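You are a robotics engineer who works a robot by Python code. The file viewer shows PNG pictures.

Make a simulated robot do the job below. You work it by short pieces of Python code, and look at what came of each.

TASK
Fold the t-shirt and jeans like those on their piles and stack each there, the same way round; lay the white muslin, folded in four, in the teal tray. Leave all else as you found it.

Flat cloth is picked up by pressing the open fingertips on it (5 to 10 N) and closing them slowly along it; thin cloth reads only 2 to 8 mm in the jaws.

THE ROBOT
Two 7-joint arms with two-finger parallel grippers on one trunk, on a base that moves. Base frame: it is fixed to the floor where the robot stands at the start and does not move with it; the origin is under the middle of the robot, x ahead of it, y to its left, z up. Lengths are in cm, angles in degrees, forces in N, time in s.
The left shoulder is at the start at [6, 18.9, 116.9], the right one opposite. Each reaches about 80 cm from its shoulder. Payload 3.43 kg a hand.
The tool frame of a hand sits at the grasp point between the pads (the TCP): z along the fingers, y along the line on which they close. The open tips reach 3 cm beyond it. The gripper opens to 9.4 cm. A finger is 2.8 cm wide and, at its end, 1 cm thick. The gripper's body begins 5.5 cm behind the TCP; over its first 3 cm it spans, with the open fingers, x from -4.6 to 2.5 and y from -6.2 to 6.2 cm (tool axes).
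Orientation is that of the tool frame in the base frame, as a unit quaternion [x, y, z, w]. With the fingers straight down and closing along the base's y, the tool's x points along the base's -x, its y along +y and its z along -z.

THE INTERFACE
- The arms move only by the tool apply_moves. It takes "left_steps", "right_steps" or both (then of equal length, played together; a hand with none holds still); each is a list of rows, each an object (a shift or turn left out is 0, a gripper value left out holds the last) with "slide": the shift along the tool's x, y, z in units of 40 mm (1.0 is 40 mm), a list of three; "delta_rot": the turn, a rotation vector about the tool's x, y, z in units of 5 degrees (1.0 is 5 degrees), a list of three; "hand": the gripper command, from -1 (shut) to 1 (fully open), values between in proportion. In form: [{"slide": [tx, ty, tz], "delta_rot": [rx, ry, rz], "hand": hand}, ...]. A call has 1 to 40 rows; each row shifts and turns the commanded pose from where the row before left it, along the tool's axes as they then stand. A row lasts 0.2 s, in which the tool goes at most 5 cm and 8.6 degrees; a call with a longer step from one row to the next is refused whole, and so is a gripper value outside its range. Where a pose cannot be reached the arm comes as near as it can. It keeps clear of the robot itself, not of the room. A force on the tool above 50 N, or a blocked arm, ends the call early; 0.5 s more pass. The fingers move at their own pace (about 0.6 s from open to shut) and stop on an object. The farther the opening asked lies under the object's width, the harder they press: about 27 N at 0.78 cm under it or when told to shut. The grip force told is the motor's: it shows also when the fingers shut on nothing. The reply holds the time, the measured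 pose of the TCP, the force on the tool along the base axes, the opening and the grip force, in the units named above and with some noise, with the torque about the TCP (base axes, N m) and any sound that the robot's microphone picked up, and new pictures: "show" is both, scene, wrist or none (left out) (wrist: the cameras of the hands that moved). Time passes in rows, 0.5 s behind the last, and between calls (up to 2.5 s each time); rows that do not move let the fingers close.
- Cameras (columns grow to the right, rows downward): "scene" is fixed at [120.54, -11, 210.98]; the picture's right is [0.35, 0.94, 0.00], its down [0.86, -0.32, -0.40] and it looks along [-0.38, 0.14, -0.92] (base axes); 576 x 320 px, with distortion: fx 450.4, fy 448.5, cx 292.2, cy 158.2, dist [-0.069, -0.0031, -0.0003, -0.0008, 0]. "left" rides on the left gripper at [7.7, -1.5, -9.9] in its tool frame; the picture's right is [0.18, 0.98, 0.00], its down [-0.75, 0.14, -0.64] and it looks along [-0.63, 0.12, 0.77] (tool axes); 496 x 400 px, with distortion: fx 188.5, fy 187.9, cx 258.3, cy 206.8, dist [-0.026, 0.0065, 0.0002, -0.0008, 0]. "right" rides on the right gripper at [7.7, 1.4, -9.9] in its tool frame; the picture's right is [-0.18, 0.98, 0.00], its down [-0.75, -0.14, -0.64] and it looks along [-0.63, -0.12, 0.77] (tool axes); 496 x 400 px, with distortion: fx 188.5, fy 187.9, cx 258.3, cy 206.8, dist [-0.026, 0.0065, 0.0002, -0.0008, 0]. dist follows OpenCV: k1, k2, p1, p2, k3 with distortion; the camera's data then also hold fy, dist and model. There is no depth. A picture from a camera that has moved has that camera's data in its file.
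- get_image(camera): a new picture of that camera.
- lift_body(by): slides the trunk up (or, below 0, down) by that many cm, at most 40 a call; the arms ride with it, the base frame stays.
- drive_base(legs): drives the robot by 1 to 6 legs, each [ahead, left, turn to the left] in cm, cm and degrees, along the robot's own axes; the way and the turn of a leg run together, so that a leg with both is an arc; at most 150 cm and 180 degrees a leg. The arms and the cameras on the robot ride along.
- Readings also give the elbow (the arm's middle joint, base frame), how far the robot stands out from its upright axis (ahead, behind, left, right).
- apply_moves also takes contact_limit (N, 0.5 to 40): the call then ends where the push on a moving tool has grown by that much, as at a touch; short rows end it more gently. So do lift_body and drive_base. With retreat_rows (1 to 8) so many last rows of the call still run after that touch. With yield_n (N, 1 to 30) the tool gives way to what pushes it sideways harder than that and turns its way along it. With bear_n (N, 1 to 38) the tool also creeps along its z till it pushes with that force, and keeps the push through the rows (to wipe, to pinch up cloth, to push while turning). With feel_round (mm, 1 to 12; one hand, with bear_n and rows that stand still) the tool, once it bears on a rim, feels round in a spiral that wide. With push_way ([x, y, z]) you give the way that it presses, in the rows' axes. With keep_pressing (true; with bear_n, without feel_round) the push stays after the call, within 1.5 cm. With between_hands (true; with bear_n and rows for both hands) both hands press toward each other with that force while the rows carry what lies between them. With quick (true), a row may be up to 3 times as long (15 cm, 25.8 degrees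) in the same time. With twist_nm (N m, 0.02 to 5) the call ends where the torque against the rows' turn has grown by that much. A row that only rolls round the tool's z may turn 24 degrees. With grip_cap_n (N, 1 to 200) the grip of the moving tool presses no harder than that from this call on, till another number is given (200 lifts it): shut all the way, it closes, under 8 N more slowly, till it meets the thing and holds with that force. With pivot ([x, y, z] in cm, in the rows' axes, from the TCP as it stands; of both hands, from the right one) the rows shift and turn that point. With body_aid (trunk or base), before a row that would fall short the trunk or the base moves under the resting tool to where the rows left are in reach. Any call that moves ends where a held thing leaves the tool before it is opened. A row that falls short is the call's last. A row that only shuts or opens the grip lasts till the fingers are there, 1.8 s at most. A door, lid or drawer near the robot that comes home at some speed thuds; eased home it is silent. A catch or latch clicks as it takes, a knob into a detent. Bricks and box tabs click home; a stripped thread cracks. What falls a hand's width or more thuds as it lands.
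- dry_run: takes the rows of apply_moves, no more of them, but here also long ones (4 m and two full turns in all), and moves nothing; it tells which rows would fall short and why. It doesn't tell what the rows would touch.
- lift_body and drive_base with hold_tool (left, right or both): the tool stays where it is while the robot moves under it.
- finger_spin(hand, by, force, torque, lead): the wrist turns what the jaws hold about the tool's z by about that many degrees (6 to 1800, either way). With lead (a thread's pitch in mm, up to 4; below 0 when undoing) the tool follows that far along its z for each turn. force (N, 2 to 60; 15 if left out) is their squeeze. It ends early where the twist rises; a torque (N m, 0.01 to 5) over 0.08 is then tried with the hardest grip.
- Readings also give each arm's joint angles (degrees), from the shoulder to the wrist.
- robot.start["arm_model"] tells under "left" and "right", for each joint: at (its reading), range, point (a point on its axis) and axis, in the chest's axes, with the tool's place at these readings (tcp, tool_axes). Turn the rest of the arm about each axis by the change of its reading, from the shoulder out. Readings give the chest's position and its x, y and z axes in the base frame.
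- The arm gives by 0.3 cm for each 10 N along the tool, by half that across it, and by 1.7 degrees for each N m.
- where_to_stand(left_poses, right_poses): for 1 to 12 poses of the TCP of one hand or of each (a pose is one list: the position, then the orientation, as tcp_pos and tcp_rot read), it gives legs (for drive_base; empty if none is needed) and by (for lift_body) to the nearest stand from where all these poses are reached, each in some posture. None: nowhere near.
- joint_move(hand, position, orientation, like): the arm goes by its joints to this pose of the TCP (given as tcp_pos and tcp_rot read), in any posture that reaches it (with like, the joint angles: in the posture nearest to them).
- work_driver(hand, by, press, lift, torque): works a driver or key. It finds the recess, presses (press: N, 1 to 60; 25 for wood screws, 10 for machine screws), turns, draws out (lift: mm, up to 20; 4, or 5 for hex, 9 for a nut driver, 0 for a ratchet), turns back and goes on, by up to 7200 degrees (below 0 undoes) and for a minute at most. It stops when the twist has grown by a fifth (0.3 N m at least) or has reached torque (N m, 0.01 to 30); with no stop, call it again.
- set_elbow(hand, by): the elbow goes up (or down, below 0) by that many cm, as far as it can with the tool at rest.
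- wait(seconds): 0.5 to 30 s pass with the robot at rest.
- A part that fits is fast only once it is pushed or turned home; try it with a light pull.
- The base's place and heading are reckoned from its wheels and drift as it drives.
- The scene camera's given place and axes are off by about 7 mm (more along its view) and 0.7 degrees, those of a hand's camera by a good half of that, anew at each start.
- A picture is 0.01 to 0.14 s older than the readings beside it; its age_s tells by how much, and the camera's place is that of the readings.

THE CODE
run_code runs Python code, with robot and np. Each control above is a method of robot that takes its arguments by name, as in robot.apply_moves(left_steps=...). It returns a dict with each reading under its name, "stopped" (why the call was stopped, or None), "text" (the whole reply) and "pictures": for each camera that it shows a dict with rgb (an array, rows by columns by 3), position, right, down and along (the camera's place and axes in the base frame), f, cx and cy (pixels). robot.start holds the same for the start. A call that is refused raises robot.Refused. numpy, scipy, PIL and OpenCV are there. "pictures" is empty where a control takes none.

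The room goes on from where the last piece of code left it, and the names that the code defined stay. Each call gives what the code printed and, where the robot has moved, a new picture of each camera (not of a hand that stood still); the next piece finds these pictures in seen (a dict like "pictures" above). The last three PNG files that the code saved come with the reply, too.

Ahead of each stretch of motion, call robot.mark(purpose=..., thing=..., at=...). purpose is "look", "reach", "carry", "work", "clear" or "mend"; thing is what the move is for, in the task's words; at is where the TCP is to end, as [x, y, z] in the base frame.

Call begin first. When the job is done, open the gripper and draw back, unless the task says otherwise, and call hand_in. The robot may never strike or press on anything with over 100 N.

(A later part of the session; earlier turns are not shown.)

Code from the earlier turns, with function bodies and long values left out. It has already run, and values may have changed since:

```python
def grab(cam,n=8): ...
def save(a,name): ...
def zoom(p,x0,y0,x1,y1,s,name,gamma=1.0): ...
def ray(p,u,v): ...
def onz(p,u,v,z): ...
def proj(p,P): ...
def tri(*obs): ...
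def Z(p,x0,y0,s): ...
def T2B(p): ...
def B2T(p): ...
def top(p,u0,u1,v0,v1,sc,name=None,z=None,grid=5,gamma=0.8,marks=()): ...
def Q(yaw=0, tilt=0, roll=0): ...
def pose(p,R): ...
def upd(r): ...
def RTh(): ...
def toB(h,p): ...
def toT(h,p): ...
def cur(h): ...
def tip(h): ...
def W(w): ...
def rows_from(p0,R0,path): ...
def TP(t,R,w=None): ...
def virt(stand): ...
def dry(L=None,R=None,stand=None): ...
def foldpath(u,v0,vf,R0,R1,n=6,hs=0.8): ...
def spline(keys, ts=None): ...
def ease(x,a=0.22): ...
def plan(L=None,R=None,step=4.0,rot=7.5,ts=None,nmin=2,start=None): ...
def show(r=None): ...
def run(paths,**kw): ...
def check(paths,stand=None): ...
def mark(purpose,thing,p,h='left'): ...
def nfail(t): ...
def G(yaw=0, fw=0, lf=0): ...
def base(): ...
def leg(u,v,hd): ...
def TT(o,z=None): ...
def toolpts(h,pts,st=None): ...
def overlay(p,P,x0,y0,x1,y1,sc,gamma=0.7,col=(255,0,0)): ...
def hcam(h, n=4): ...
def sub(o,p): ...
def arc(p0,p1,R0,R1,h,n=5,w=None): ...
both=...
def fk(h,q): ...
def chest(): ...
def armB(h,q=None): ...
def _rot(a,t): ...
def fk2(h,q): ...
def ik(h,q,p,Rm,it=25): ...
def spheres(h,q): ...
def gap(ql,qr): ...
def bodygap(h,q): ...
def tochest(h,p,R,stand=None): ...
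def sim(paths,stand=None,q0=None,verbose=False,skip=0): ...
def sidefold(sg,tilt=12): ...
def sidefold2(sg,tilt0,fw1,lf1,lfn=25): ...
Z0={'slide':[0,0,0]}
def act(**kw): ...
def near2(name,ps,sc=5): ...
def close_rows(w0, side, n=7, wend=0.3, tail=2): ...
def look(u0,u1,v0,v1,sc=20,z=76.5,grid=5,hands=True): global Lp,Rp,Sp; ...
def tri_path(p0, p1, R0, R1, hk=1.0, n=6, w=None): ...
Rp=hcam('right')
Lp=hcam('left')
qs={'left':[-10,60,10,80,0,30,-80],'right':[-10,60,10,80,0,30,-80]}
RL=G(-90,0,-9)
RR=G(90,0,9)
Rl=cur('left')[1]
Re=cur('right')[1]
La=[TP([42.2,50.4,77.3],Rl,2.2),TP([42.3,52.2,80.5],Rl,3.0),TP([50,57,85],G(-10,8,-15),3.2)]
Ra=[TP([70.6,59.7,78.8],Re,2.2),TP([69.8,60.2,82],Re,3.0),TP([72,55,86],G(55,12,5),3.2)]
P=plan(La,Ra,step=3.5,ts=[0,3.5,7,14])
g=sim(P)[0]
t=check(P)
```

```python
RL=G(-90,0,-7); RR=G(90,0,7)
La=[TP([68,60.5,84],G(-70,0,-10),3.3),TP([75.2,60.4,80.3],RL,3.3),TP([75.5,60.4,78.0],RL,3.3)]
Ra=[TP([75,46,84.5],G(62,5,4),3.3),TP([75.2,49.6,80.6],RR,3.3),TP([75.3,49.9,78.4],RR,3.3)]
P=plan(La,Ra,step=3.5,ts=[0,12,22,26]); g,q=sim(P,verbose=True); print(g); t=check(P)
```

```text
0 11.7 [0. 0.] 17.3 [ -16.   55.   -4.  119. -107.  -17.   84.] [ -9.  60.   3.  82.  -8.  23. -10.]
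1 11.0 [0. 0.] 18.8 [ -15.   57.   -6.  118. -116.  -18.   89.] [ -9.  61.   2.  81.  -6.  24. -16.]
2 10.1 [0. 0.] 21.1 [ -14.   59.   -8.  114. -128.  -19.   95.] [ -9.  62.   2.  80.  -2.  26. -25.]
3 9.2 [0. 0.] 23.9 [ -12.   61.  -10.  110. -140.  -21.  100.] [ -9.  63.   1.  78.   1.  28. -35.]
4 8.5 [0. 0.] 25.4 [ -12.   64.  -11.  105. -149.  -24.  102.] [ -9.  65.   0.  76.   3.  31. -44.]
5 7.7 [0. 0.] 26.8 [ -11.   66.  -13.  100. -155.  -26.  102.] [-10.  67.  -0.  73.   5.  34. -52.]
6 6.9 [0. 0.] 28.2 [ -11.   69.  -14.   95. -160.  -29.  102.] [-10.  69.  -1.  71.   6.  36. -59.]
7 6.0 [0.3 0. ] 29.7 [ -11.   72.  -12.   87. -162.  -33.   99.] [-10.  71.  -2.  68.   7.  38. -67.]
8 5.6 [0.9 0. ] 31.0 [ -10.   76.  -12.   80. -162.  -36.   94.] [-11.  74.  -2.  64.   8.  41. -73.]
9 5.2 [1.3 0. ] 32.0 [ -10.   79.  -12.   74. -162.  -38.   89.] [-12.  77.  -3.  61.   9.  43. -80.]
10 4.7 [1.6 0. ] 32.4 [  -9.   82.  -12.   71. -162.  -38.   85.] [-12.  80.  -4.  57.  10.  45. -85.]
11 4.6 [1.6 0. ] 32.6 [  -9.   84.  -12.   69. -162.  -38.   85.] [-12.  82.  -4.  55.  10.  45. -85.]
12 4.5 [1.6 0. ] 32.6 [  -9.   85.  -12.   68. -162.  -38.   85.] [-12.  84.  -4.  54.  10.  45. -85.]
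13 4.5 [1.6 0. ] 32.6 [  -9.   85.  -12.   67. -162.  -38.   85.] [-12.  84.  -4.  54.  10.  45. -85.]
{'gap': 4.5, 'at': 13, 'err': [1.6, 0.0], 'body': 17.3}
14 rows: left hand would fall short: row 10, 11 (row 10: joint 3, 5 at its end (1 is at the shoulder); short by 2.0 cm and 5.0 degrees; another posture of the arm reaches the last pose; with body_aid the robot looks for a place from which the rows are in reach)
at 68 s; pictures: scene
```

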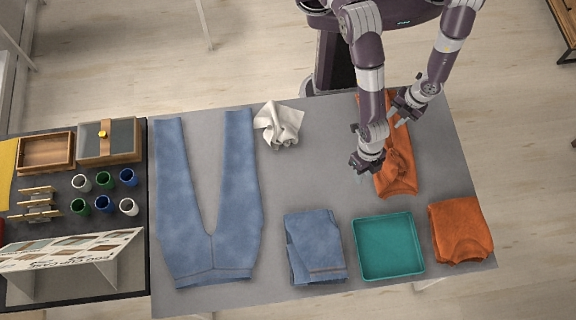

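```python
La=[TP([61.5,60,85],G(-52,19,-5),3.3),TP([66,60.5,84],G(-66,17,-4.3),3.3),TP([72,60.5,82],G(-82,6,-2),3.3),TP([75.3,60.4,79.8],RL,3.3),TP([75.5,60.4,78.0],RL,3.3)]
Ra=[TP([75,44.5,85.5],G(45,9,1),3.3),TP([75,46,84.5],G(62,5,4),3.3),TP([75.2,48.5,82],G(82,2,6),3.3),TP([75.2,49.7,80.2],RR,3.3),TP([75.3,49.9,78.4],RR,3.3)]
P=plan(La,Ra,step=3.5,ts=[0,9,15,22,28,31]); g,q=sim(P,verbose=True); print(g); t=check(P)
```

```text
0 12.0 [0. 0.] 16.8 [ -17.   54.   -3.  120. -103.  -16.   81.] [-9. 60.  3. 82. -8. 23. -9.]
1 12.1 [0. 0.] 16.8 [-17.  53.  -1. 120. -97. -14.  74.] [ -9.  60.   3.  82.  -7.  24. -12.]
2 12.3 [0. 0.] 17.0 [-18.  49.   5. 118. -83. -11.  58.] [ -9.  61.   2.  81.  -6.  25. -17.]
3 12.2 [0. 0.] 17.4 [-18.  38.  24. 109. -62.  -7.  34.] [-10.  62.   2.  80.  -4.  26. -23.]
4 11.9 [0. 0.] 16.0 [-19.  22.  52.  90. -48.  -2.  17.] [-10.  63.   1.  78.  -2.  28. -30.]
5 11.3 [0. 0.] 15.1 [-20.  14.  68.  77. -47.   2.  14.] [-10.  64.   1.  77.  -0.  30. -37.]
6 10.2 [0. 0.] 17.2 [-19.  22.  57.  81. -49.   2.   9.] [-10.  66.  -0.  75.   3.  32. -46.]
7 8.9 [0. 0.] 19.5 [-18.  33.  43.  86. -51.   1.   4.] [-10.  67.  -1.  72.   5.  35. -54.]
8 7.3 [0.2 0. ] 22.8 [-17.  64. -12. 113. -29.   1. -25.] [-10.  69.  -1.  70.   6.  37. -62.]
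9 5.6 [0. 0.] 25.5 [-15.  68. -14. 103.   2.  12. -62.] [-11.  72.  -2.  67.   7.  38. -68.]
10 4.4 [0. 0.] 28.0 [-15.  73. -16.  93.   1.  22. -67.] [-11.  75.  -2.  64.   8.  40. -75.]
11 4.2 [0. 0.] 30.0 [-13.  78. -17.  85.   5.  30. -75.] [-12.  77.  -3.  62.   9.  42. -79.]
12 4.1 [0. 0.] 31.8 [-12.  83. -19.  76.   8.  37. -82.] [-12.  79.  -3.  59.   9.  44. -82.]
13 4.0 [0. 0.] 32.9 [-11.  87. -19.  69.  10.  42. -87.] [-12.  81.  -4.  57.  10.  45. -85.]
14 3.9 [0. 0.] 33.0 [-11.  89. -19.  67.  10.  42. -87.] [-12.  83.  -4.  55.  10.  45. -85.]
15 3.8 [0. 0.] 33.0 [-11.  90. -19.  66.  10.  42. -87.] [-12.  84.  -4.  54.  10.  45. -85.]
16 3.8 [0. 0.] 33.0 [-11.  90. -19.  65.  10.  42. -87.] [-12.  84.  -4.  54.  10.  45. -85.]
{'gap': 3.8, 'at': 16, 'err': [0.2, 0.0], 'body': 15.1}
17 rows: every row is in reach
at 68 s; pictures: scene
```

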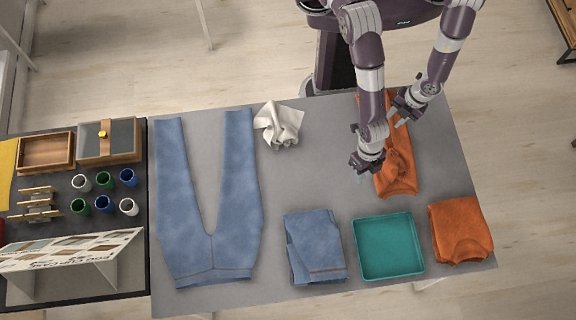

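```python
La=[TP([61.5,60,85],G(-50,24,-7.5),3.3),TP([66,60.5,84],G(-62,22,-7),3.3),TP([72,60.5,82],G(-82,5,-1.5),3.3),TP([75.3,60.4,79.8],RL,3.3),TP([75.5,60.4,78.0],RL,3.3)]
P=plan(La,Ra,step=3.5,ts=[0,12,16,25,31,34]); g,q=sim(P,verbose=True); print(g); t=check(P)
if 'every row' in t and g['gap']>3.3:
    r=run(P); Lp=hcam('left');Rp=hcam('right'); both(Lp,Rp,'h.png')
    save(np.hstack([top(p,68,84,44,66,40,z=z,grid=1) for p,z in((Lp,76.8),(Rp,77.2))]),'b.png')
```

```text
0 12.0 [0. 0.] 16.8 [ -17.   54.   -3.  120. -104.  -17.   82.] [-9. 60.  3. 82. -9. 23. -8.]
1 12.1 [0. 0.] 16.7 [ -17.   54.   -2.  120. -101.  -16.   78.] [ -9.  60.   3.  82.  -8.  23. -10.]
2 12.3 [0. 0.] 16.6 [-17.  52.  -0. 120. -94. -15.  71.] [ -9.  60.   3.  82.  -8.  23. -11.]
3 12.6 [0. 0.] 16.5 [-17.  50.   4. 119. -84. -13.  60.] [ -9.  60.   3.  81.  -7.  24. -14.]
4 12.8 [0. 0.] 16.4 [-18.  45.  11. 117. -70. -12.  45.] [ -9.  61.   2.  81.  -6.  24. -17.]
5 13.0 [0. 0.] 16.4 [-18.  38.  24. 111. -55. -11.  29.] [ -9.  61.   2.  81.  -5.  25. -21.]
6 13.1 [0. 0.] 16.1 [-18.  30.  38. 103. -41. -10.  14.] [ -9.  62.   2.  80.  -4.  26. -24.]
7 13.0 [0. 0.] 15.0 [-19.  21.  53.  93. -29.  -8.   1.] [ -9.  62.   1.  79.  -3.  27. -28.]
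8 12.8 [0. 0.] 13.7 [-19.  12.  69.  82. -15.  -5. -14.] [-10.  63.   1.  78.  -2.  28. -31.]
9 12.6 [0. 0.] 12.8 [-20.   6.  81.  73.  10.  -5. -41.] [-10.  64.   1.  77.  -1.  29. -34.]
10 11.4 [0. 0.] 14.3 [-18.  10.  78.  70.   8.  -2. -44.] [-10.  65.   0.  75.   2.  32. -44.]
11 9.9 [0. 0.] 16.3 [-17.  14.  77.  63.   5.   2. -48.] [-10.  67.  -1.  73.   4.  34. -53.]
12 8.6 [0. 0.] 18.2 [-16.  18.  75.  57.   6.   8. -54.] [-10.  69.  -1.  71.   6.  36. -59.]
13 7.3 [0. 0.] 20.3 [-15.  24.  71.  53.   5.  15. -58.] [-10.  70.  -1.  69.   6.  37. -63.]
14 6.2 [0. 0.] 22.3 [-15.  29.  67.  48.   4.  21. -60.] [-11.  71.  -2.  68.   7.  38. -66.]
15 5.2 [0. 0.] 24.2 [-15.  35.  62.  44.   3.  28. -63.] [-11.  73.  -2.  66.   8.  39. -70.]
16 4.5 [0. 0.] 26.0 [-15.  41.  57.  40.   1.  34. -65.] [-11.  74.  -2.  64.   8.  40. -74.]
17 4.1 [0. 0.] 27.7 [-14.  47.  51.  36.   1.  40. -69.] [-11.  76.  -3.  63.   8.  41. -77.]
18 4.1 [0. 0.] 29.2 [-13.  53.  47.  33.   4.  43. -74.] [-12.  77.  -3.  61.   9.  42. -80.]
19 4.1 [0. 0.] 30.5 [-12.  59.  42.  29.   6.  47. -79.] [-12.  79.  -3.  60.   9.  43. -82.]
20 4.0 [0. 0.] 31.6 [-11.  64.  38.  26.   8.  50. -83.] [-12.  80.  -4.  58.  10.  45. -84.]
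21 4.0 [0. 0.] 31.9 [-11.  67.  36.  25.   9.  52. -85.] [-12.  81.  -4.  56.  10.  45. -85.]
22 3.9 [0. 0.] 32.0 [-11.  68.  35.  24.   9.  52. -85.] [-12.  83.  -4.  55.  10.  45. -85.]
23 3.8 [0. 0.] 32.0 [-11.  69.  35.  23.   9.  52. -85.] [-12.  83.  -4.  54.  10.  45. -85.]
24 3.8 [0. 0.] 32.0 [-11.  70.  34.  23.   9.  52. -85.] [-12.  84.  -4.  54.  10.  45. -85.]
25 3.8 [0. 0.] 32.1 [-11.  70.  34.  23.   9.  52. -85.] [-12.  84.  -4.  54.  10.  45. -85.]
{'gap': 3.8, 'at': 25, 'err': [0.0, 0.0], 'body': 12.8}
26 rows: every row is in reach
["left joints allow a turn about the tool's z of: [80.0, -250.0]", "right joints allow a turn about the tool's z of: [250.0, -80.0]", 'stops so far: 1']
left tip [75.49 60.38 77.99] z [ 0.   -0.12 -0.99] y [1. 0. 0.] w 3.33 F [0.2, 0.4, 0.0] q [-11  71  25  36   9  47 -85]
right tip [75.34 49.88 78.39] z [ 0.    0.12 -0.99] y [-1.  0. -0.] w 3.37 F [0.1, -0.3, 0.2] q [-12  86  -9  58  10  44 -84]
at 74 s; pictures: scene, right, left, h.png, b.png
```

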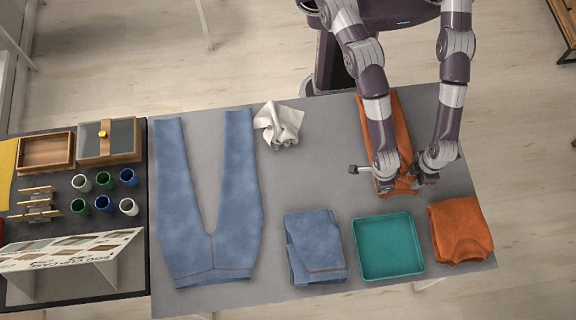

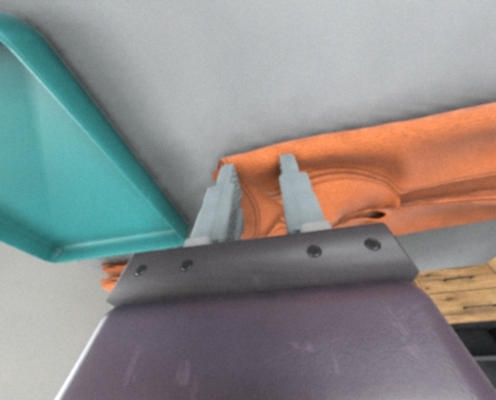

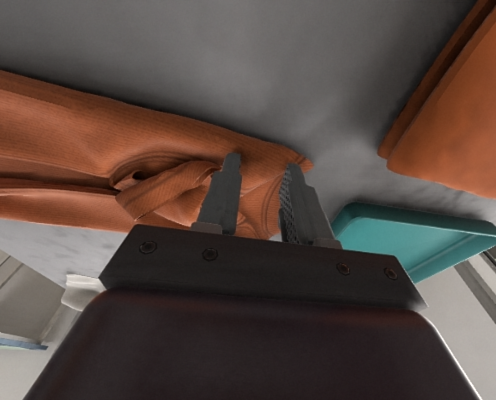

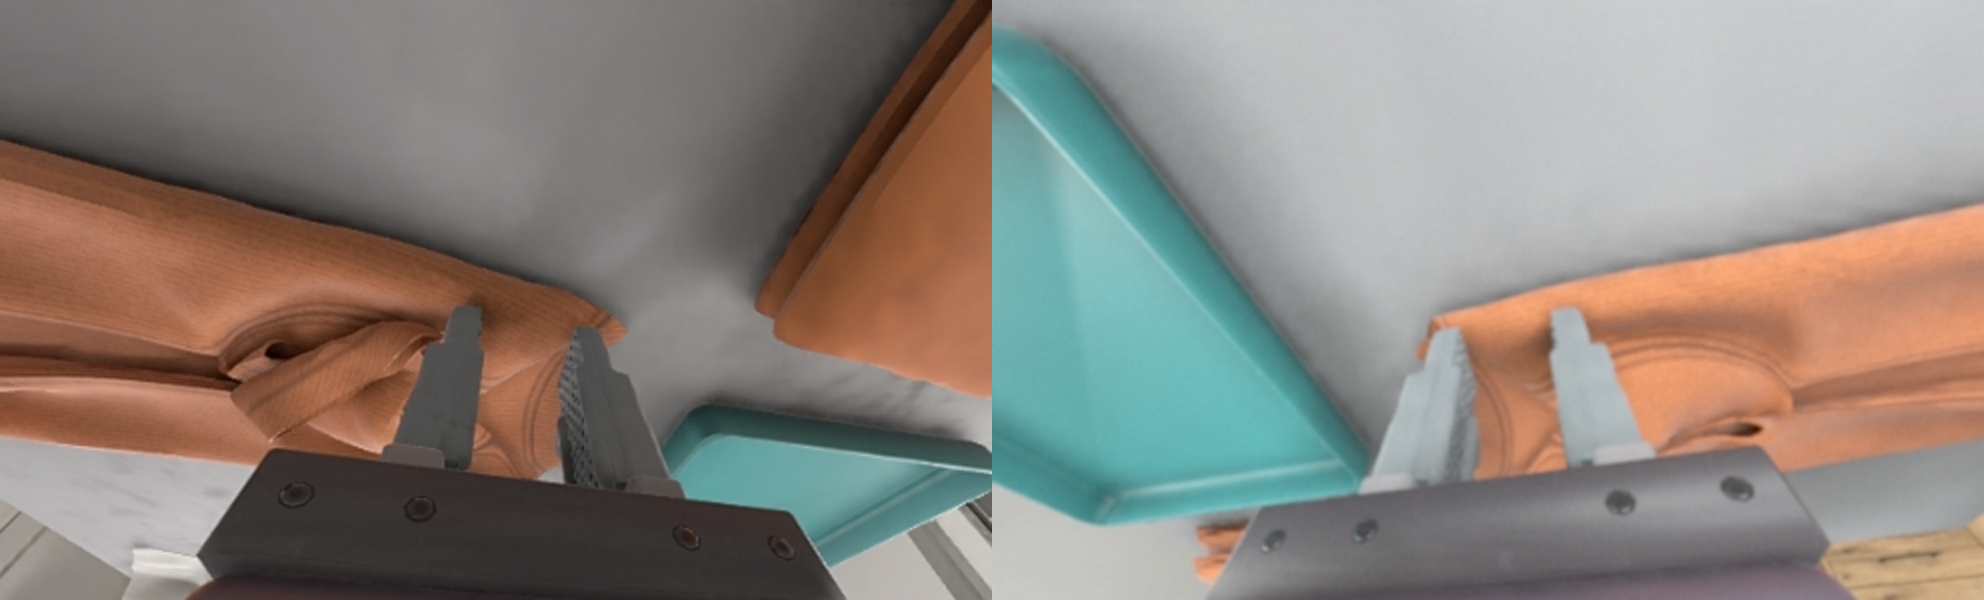

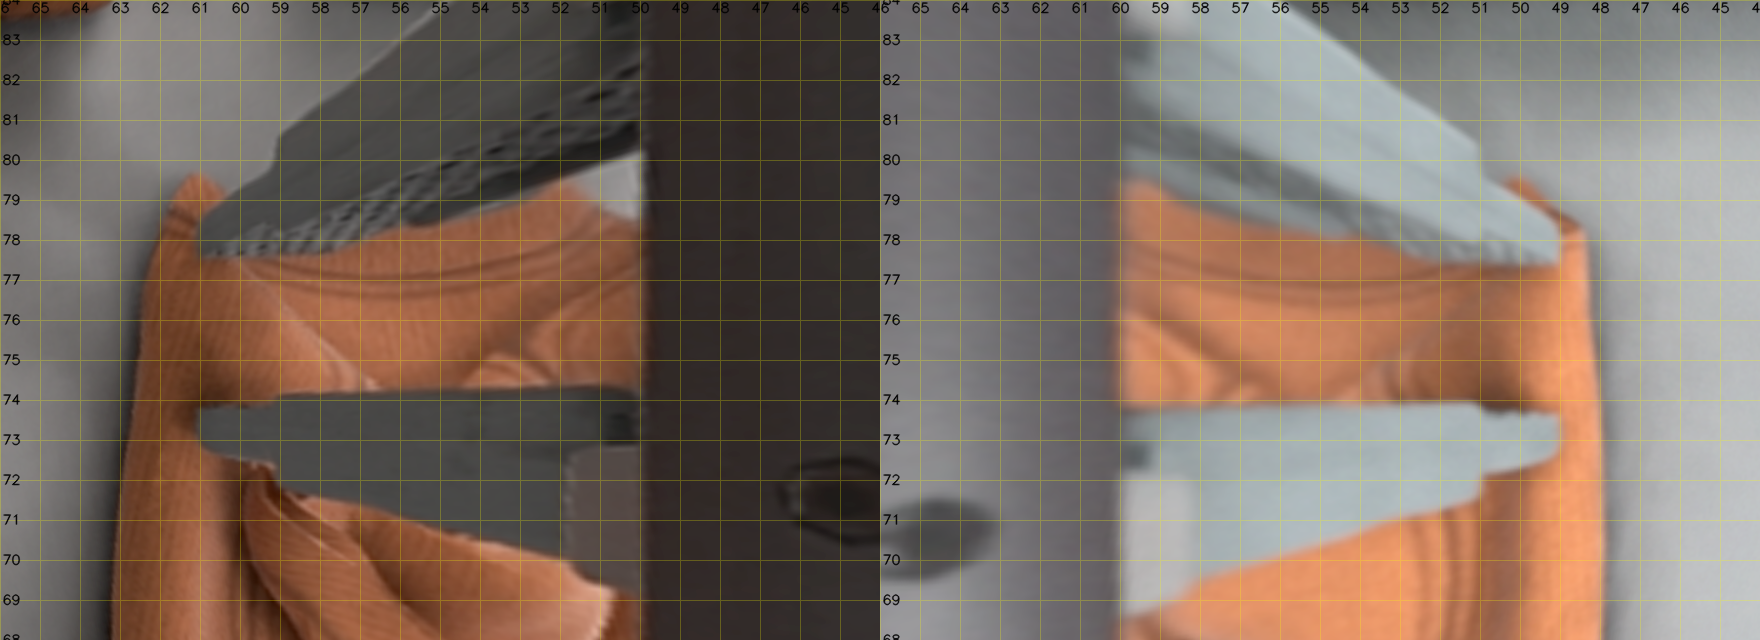

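```python
mark('work','t-shirt',TP([74,60.4,76.5],RL)[0])
r=act(left_steps=[Z0]*9+close_rows(3.33,-1,n=7,wend=0.6),right_steps=[Z0]*9+close_rows(3.37,1,n=7,wend=0.6),bear_n=7.5)
Lp=hcam('left');Rp=hcam('right'); near2('a.png',(Lp,Rp),4)
```

```text
left tip [74.21 60.11 76.42] z [ 0.01 -0.12 -0.99] y [ 1.   -0.    0.01] w 0.4 F [1.8, -1.1, 7.6] q [-12  71  27  38  10  43 -86]
right tip [74.03 50.13 76.98] z [ 0.    0.12 -0.99] y [-1. -0. -0.] w 0.4 F [1.0, -1.0, 7.5] q [-13  85  -8  60  10  41 -85]
at 78 s; pictures: scene, right, left, a.png
```

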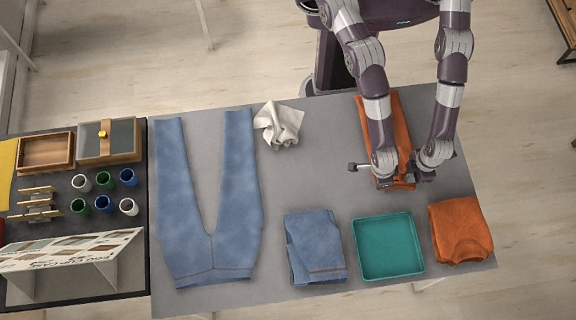

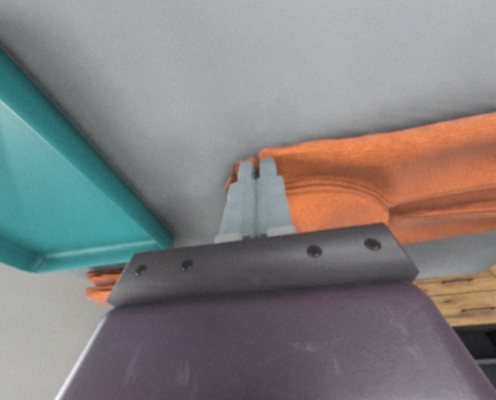

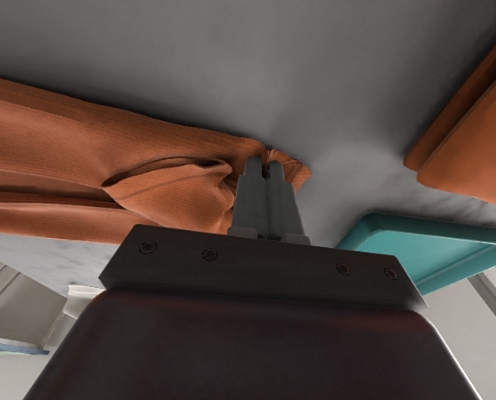

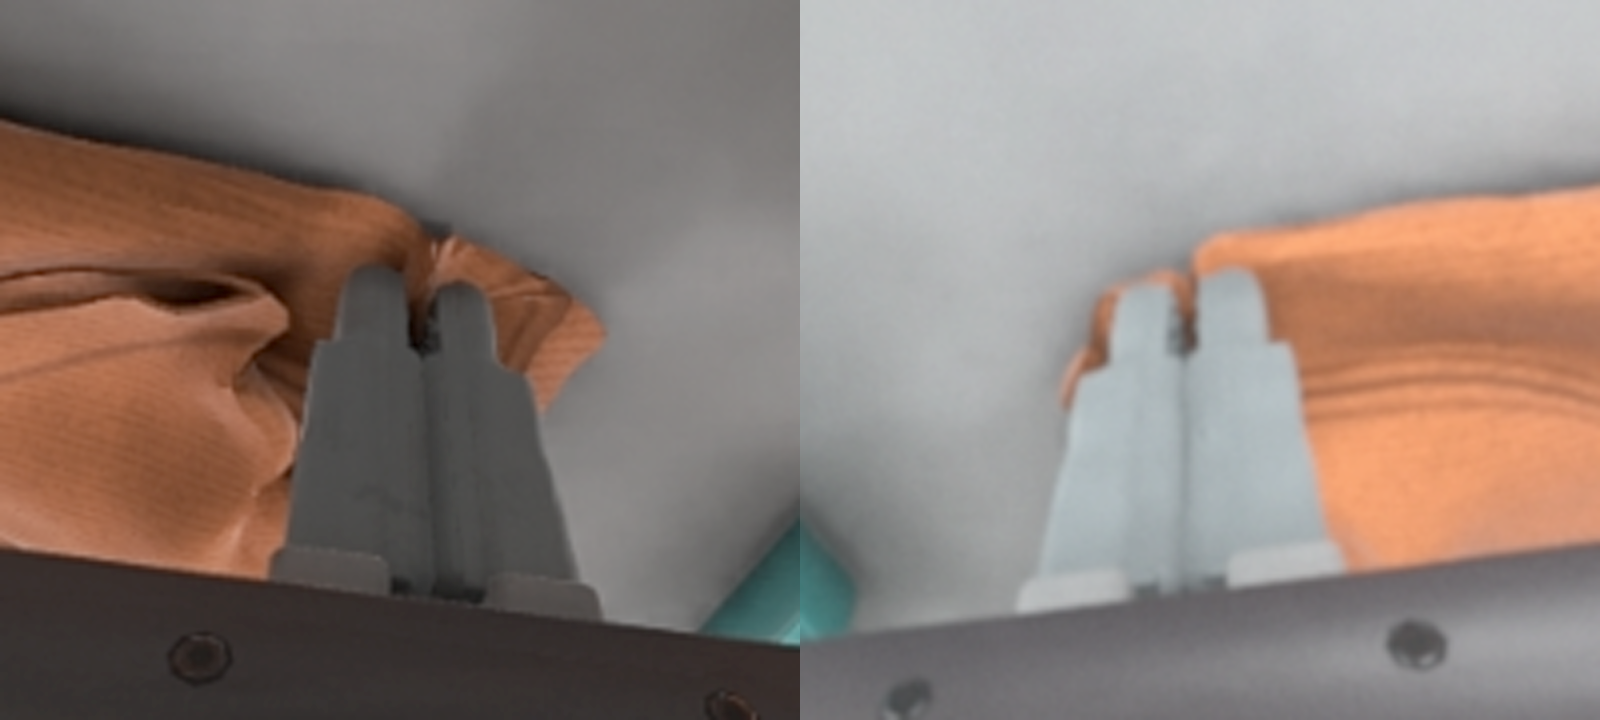

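```python
Lf=tri_path([74.2,60.2,76.8],[44.8,61.0,78.4],RL,G(-90,-10,-8),n=8,hk=0.98)
Rf=tri_path([74.05,50.1,77.2],[44.6,50.5,78.7],RR,G(90,-10,8),n=8,hk=0.98)
P=plan(Lf,Rf,step=3.4,ts=range(9)); g,q=sim(P); print(g,q); t=check(P)
if 'every row' in t and g['gap']>3.0:
    mark('work','t-shirt',Lf[-1][0]); r=run(P); look(34,70,38,74,26)
```

```text
{'gap': 3.3, 'at': 0, 'err': [0.0, 0.0], 'body': 10.8} {'left': array([ -19.46875355,   18.22115644,   74.90811488,   80.36956507,
         39.74447716,   17.16074291, -109.72784746]), 'right': array([ -23.83454464,   40.25531965,   38.66591262,  103.68478253,
         73.3389218 ,   11.79527456, -139.69283839])}
16 rows: every row is in reach
["left joints allow a turn about the tool's z of: [70.0, -360.0]", "right joints allow a turn about the tool's z of: [350.0, -80.0]", 'stops so far: 1']
left tip [44.65 60.92 78.31] z [-0.18 -0.14 -0.97] y [ 0.98 -0.01 -0.18] w 0.4 F [0.2, -1.5, 1.2] q [ -20   18   75   80   41   17 -110]
right tip [44.42 50.55 78.42] z [-0.18  0.14 -0.97] y [-0.98 -0.01  0.18] w 0.4 F [0.9, 0.8, 1.1] q [ -24   39   41  102   74   12 -140]
at 82 s; pictures: scene, right, left, s.png, h.png
```

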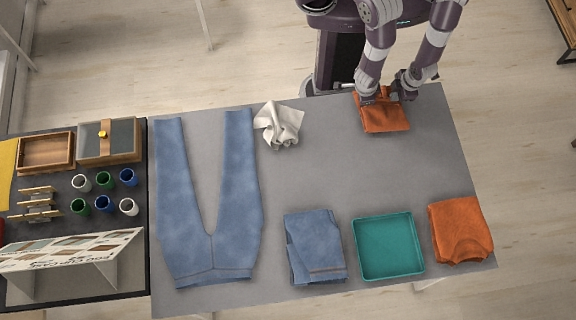

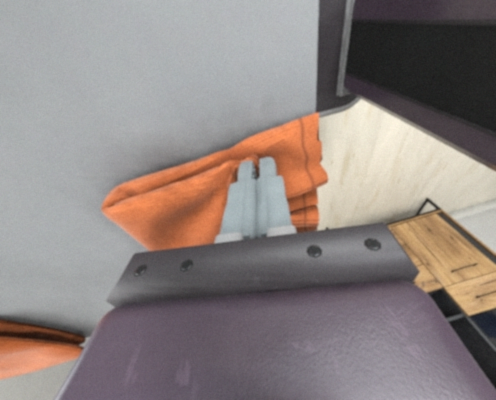

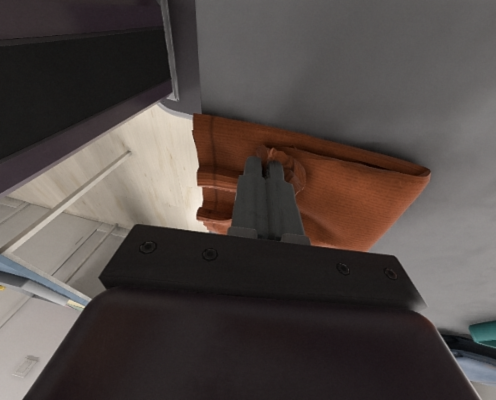

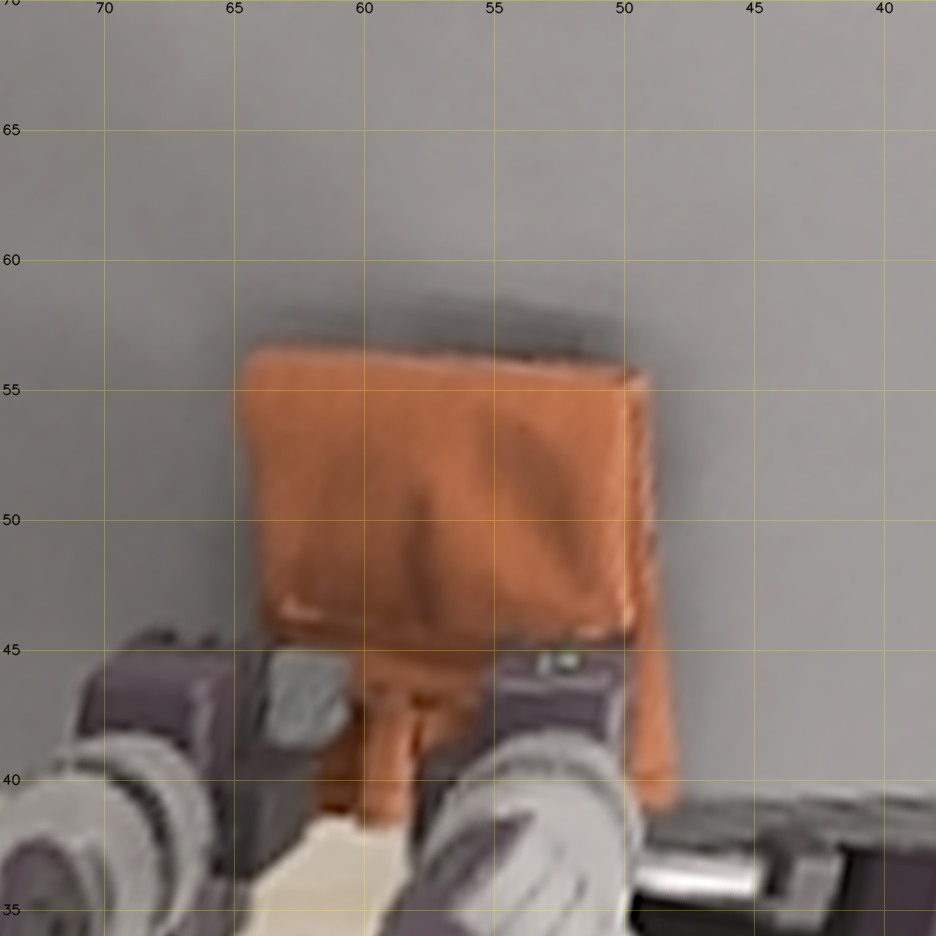

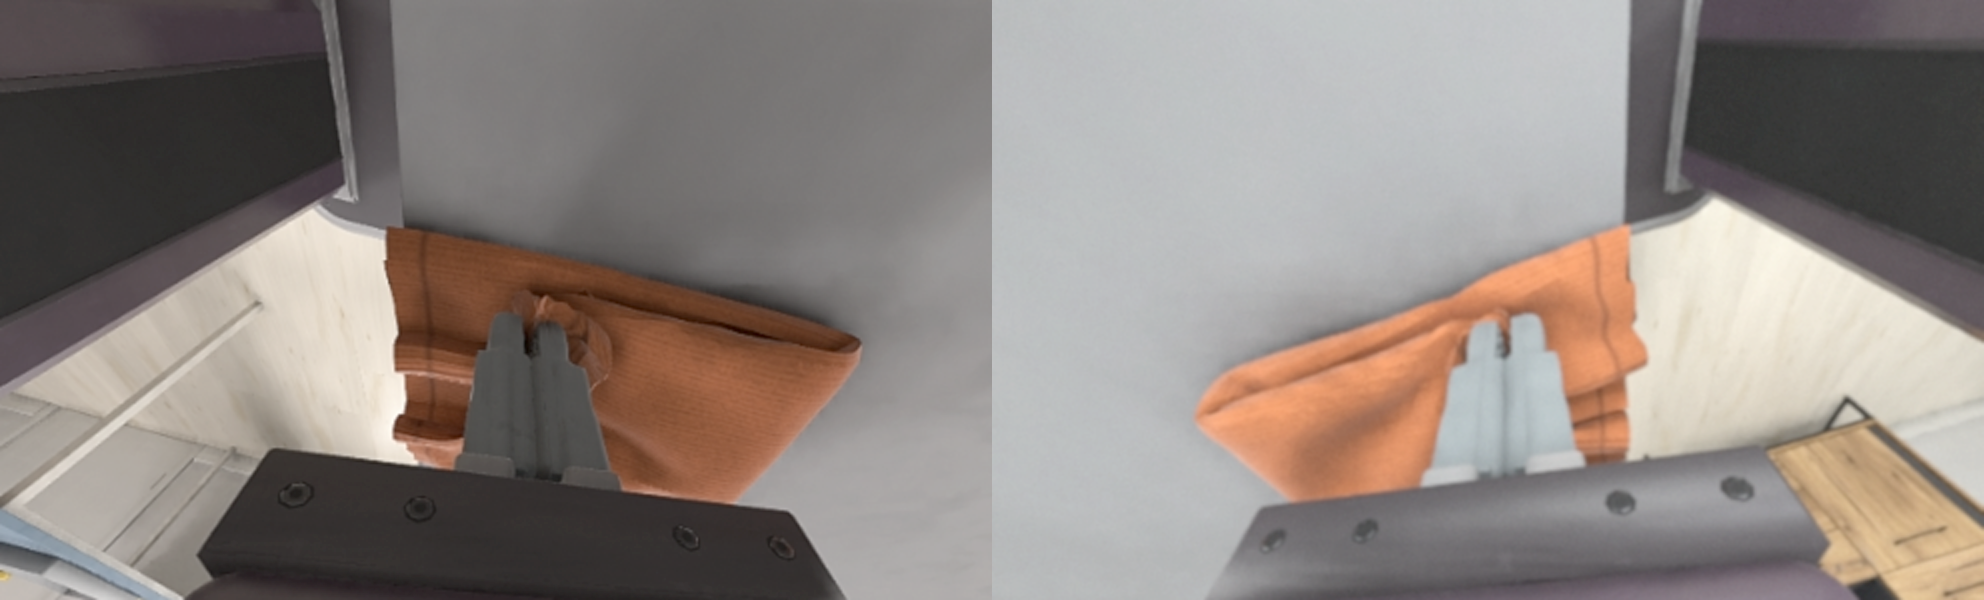

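```python
Rl=cur('left')[1]; Re=cur('right')[1]
La=[TP([43.2,60.9,78.4],Rl)]; Ra=[TP([43.0,50.5,78.6],Re)]
P=plan(La,Ra,step=1.0); g,q=sim(P); print(g,q); t=check(P)
if 'every row' in t: r=run(P)
La=[TP([43.1,60.9,78.6],Rl,3.0),TP([43.8,61.4,82],Rl,4.5),TP([50,63,85],G(-90,-6,-4),7)]
Ra=[TP([42.9,50.5,78.8],Re,3.0),TP([43.6,50.0,82],Re,4.5),TP([50,43,86],G(90,-5,0),4.5)]
P=plan(La,Ra,step=3.2,ts=[0,4,8,14]); g,q=sim(P); print(g,q); t=check(P)
if 'every row' in t and g['gap']>3.0:
    mark('clear','t-shirt',La[-1][0]); r=run(P); look(34,70,38,74,26)
```

```text
{'gap': 4.1, 'at': 0, 'err': [0.0, 0.0], 'body': 9.7} {'left': array([ -20.48266515,   15.3849497 ,   78.33520986,   80.92838861,
         43.47405838,   16.70165224, -112.5163423 ]), 'right': array([ -24.96307859,   35.62090055,   46.48371474,  101.21117245,
         77.51462465,   11.87865425, -142.83059481])}
2 rows: every row is in reach
["left joints allow a turn about the tool's z of: [70.0, -360.0]", "right joints allow a turn about the tool's z of: [360.0, -80.0]", 'stops so far: 1']
left tip [43.22 60.95 78.36] z [-0.18 -0.14 -0.97] y [ 0.98 -0.01 -0.18] w 0.4 F [0.1, -1.3, 1.3] q [ -21   15   79   81   44   17 -112]
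right tip [43.07 50.57 78.6 ] z [-0.17  0.14 -0.97] y [-0.98 -0.01  0.17] w 0.4 F [0.8, 1.0, 0.7] q [ -25   35   47  101   78   12 -143]
{'gap': 4.1, 'at': 1, 'err': [0.0, 0.0], 'body': 8.2} {'left': array([-16.5814893 ,  16.8921874 ,  55.3740322 ,  94.2328324 ,
        17.40380139,  18.94902563, -90.23456298]), 'right': array([-13.82140084,  52.18879533, -10.0586794 , 135.01778872,
         8.90607149,   7.81750986, -84.98066482])}
11 rows: every row is in reach
["left joints allow a turn about the tool's z of: [90.0, -290.0]", "right joints allow a turn about the tool's z of: [260.0, -80.0]", 'stops so far: 1']
left tip [50.02 62.99 84.99] z [-0.11 -0.06 -0.99] y [ 0.99 -0.   -0.11] w 6.86 F [-0.4, -0.2, 0.0] q [-17  16  56  94  16  19 -88]
right tip [49.89 42.96 85.91] z [-0.09  0.   -1.  ] y [-1.    0.    0.09] w 4.49 F [0.1, -0.2, 0.0] q [-14  51  -8 135  10   7 -86]
at 87 s; pictures: scene, right, left, s.png, h.png
```

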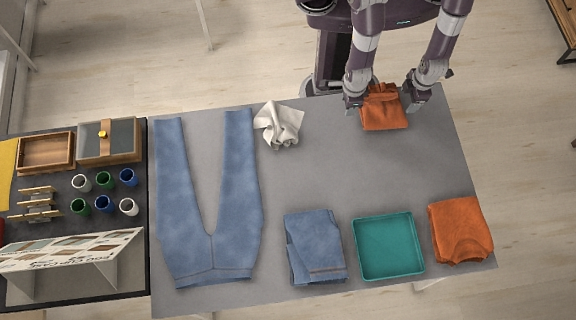

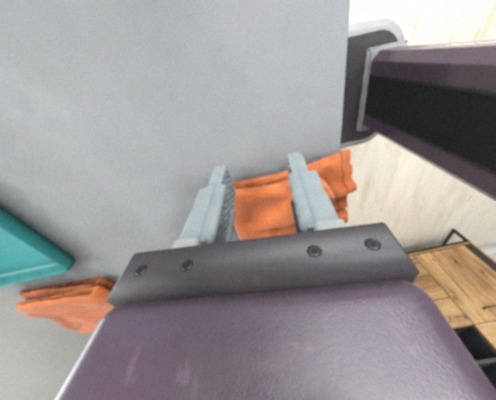

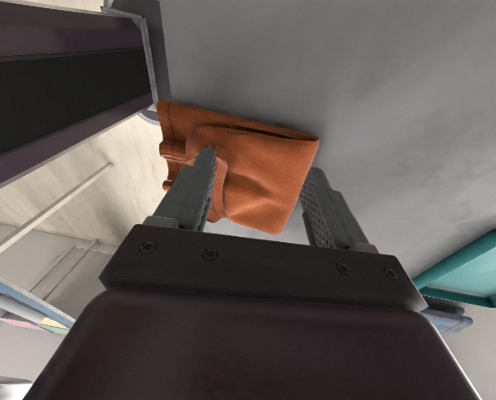

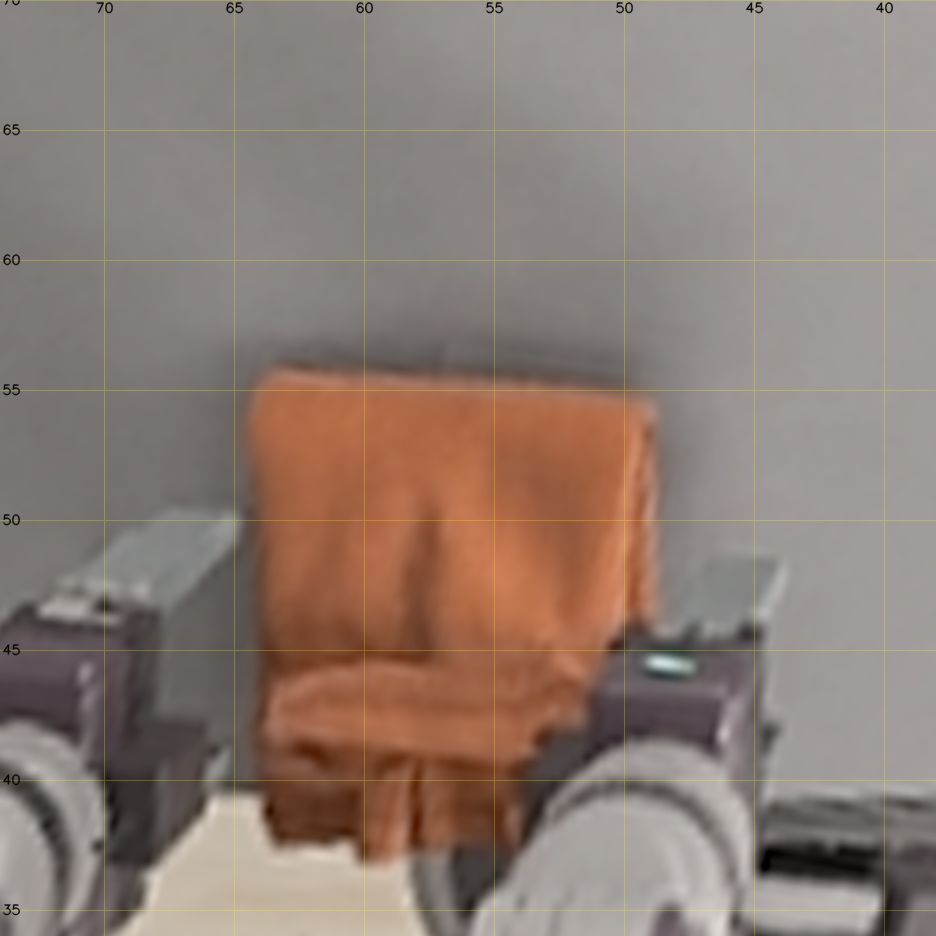

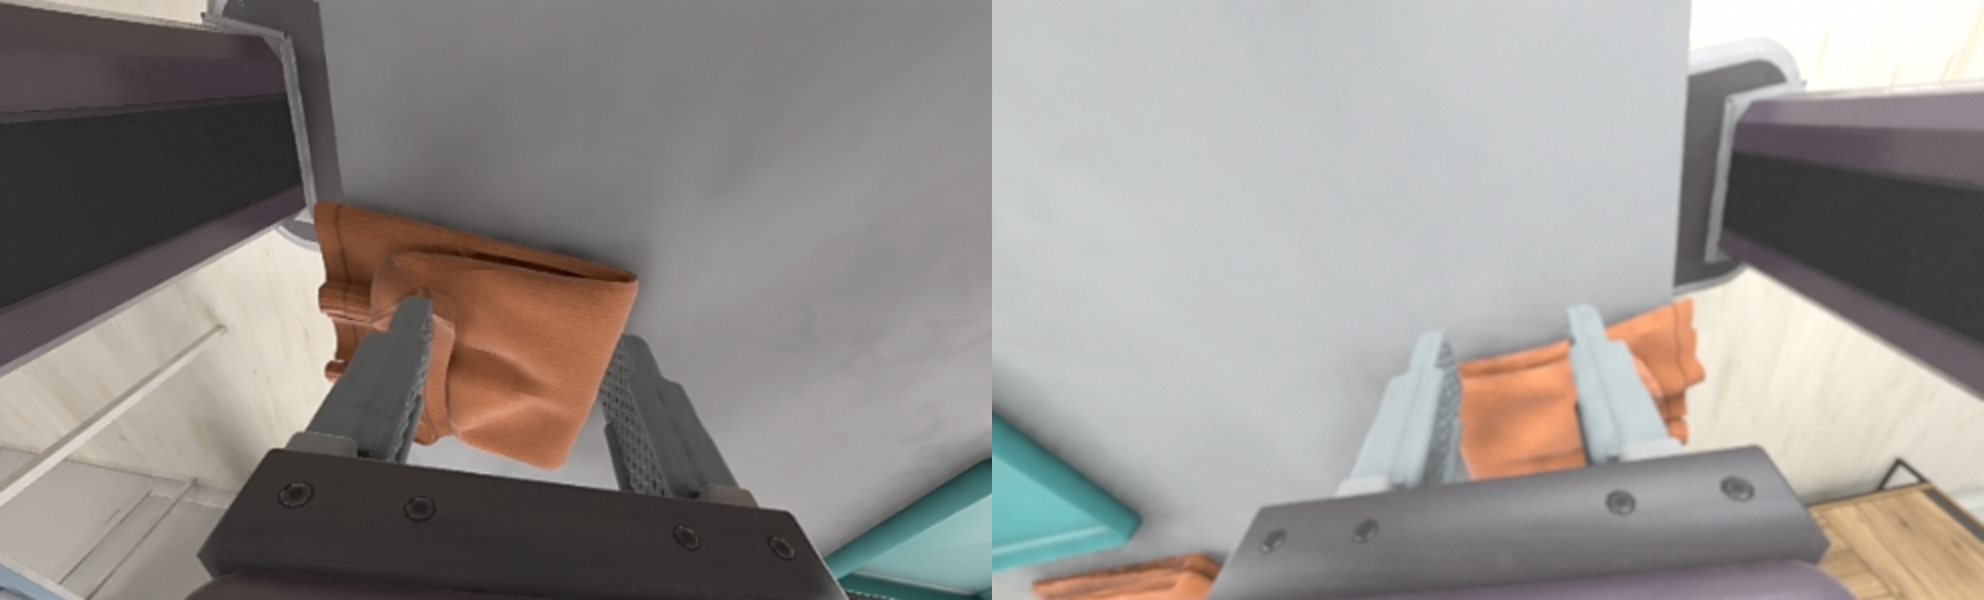

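```python
La=[TP([49.5,58.5,82.5],G(-30,-2,-1),9.0),TP([49,56.4,79.8],Q(0),9.2),TP([49,56.3,77.8],Q(0),9.2)]
Ra=[TP([54,39,87],G(90,0,0),4.2),TP([57,36.5,87.5],G(90,3,0),4),TP([57.5,36,87.5],G(90,3,0),4)]
P=plan(La,Ra,step=3.2,rot=8,ts=[0,10,16,19]); g,q=sim(P); print(g,q); t=check(P)
sp=[TP([49+14*min(1,k*1.3),56.3+4*k,77],Q(-180*k)) for k in np.linspace(0,1,13)]
print(sim({'left':sp},q0=q)); print(dry(P['left']+sp,P['right']+[P['right'][-1]]*13))
```

```text
{'gap': 9.2, 'at': 9, 'err': [0.0, 0.0], 'body': 8.3} {'left': array([-3.35630685e+01,  4.46313688e+01,  3.30873249e+01,  1.02363136e+02,
        1.57965133e+01, -7.07619237e-02,  1.76951223e+01]), 'right': array([ -0.59050988,  51.15700965, -10.79317857, 128.66100031,
        -0.51714583,   7.97635535, -88.83181346])}
19 rows: every row is in reach
({'gap': 12.3, 'at': 0, 'err': [0.0, 0.0], 'body': 10.2}, {'left': array([ -18.25830331,   60.57622035,   16.1980362 ,   85.09340524,
         -0.33389154,   18.11316202, -161.45731393]), 'right': array([ -0.59050988,  51.15700965, -10.79317857, 128.66100031,
        -0.51714583,   7.97635535, -88.83181346])})
every row is in reach
at 87 s; pictures: scene
```

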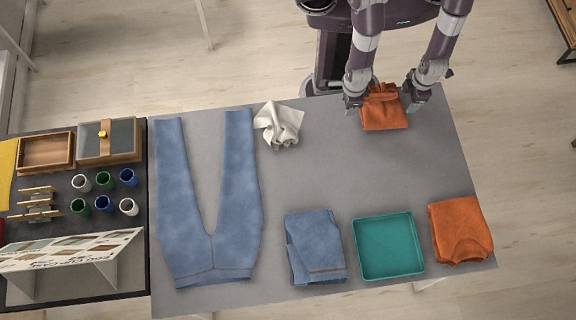

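```python
La=[TP([49.5,58.5,82.5],G(-30,-4,0),9.0),TP([49,56.4,79.8],G(0,-3,0),9.2),TP([49,56.3,77.8],G(0,-3,0),9.2)]
P=plan(La,Ra,step=3.2,rot=8,ts=[0,10,16,19])
mark('reach','t-shirt',La[-1][0]); r=run(P)
r=act(left_steps=[Z0]*6,bear_n=4)
z=tip('left')[2]
mark('work','t-shirt',TP([66,60,z],Q())[0])
P=plan([TP([53,56.6,z],G(-12,-1,0)),TP([57,57.3,z],Q(-40))],None,step=1.6,rot=6)
r=run(P,bear_n=4); look(34,76,36,78,22)
```

```text
["left joints allow a turn about the tool's z of: [200.0, -280.0]", "right joints allow a turn about the tool's z of: [260.0, -90.0]", 'stops so far: 1']
left tip [49.06 56.23 77.79] z [-0.05 -0.01 -1.  ] y [ 0.    1.   -0.01] w 9.07 F [0.2, 0.0, 0.2] q [-32  39  43  94  15   6  17]
right tip [57.53 36.01 87.55] z [ 0.05 -0.   -1.  ] y [-1.    0.   -0.05] w 4.19 F [0.1, -0.2, -0.1] q [ -1  50 -10 128  -1   8 -88]
left tip [48.99 56.2  77.31] z [-0.05 -0.   -1.  ] y [ 0.  1. -0.] w 9.07 F [0.2, 0.1, 2.4] q [-33  40  43  93  16   6  17]
right tip [57.52 36.01 87.55] z [ 0.05 -0.   -1.  ] y [-1.    0.   -0.05] w 4.19 F [0.1, -0.4, -0.1] q [ -1  50 -10 128  -1   8 -88]
["left joints allow a turn about the tool's z of: [150.0, -180.0]", 'stops so far: 1']
left tip [57.06 57.34 77.09] z [-0.  0. -1.] y [ 0.64  0.77 -0.  ] w 9.07 F [-0.9, -0.2, 3.6] q [-25  47  36  84   0  13 -15]
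right tip [57.51 36.   87.55] z [ 0.05 -0.   -1.  ] y [-1.    0.   -0.05] w 4.19 F [0.0, -0.1, -0.2] q [ -1  50 -10 128  -1   8 -88]
at 95 s; pictures: scene, right, left, s.png, h.png
```

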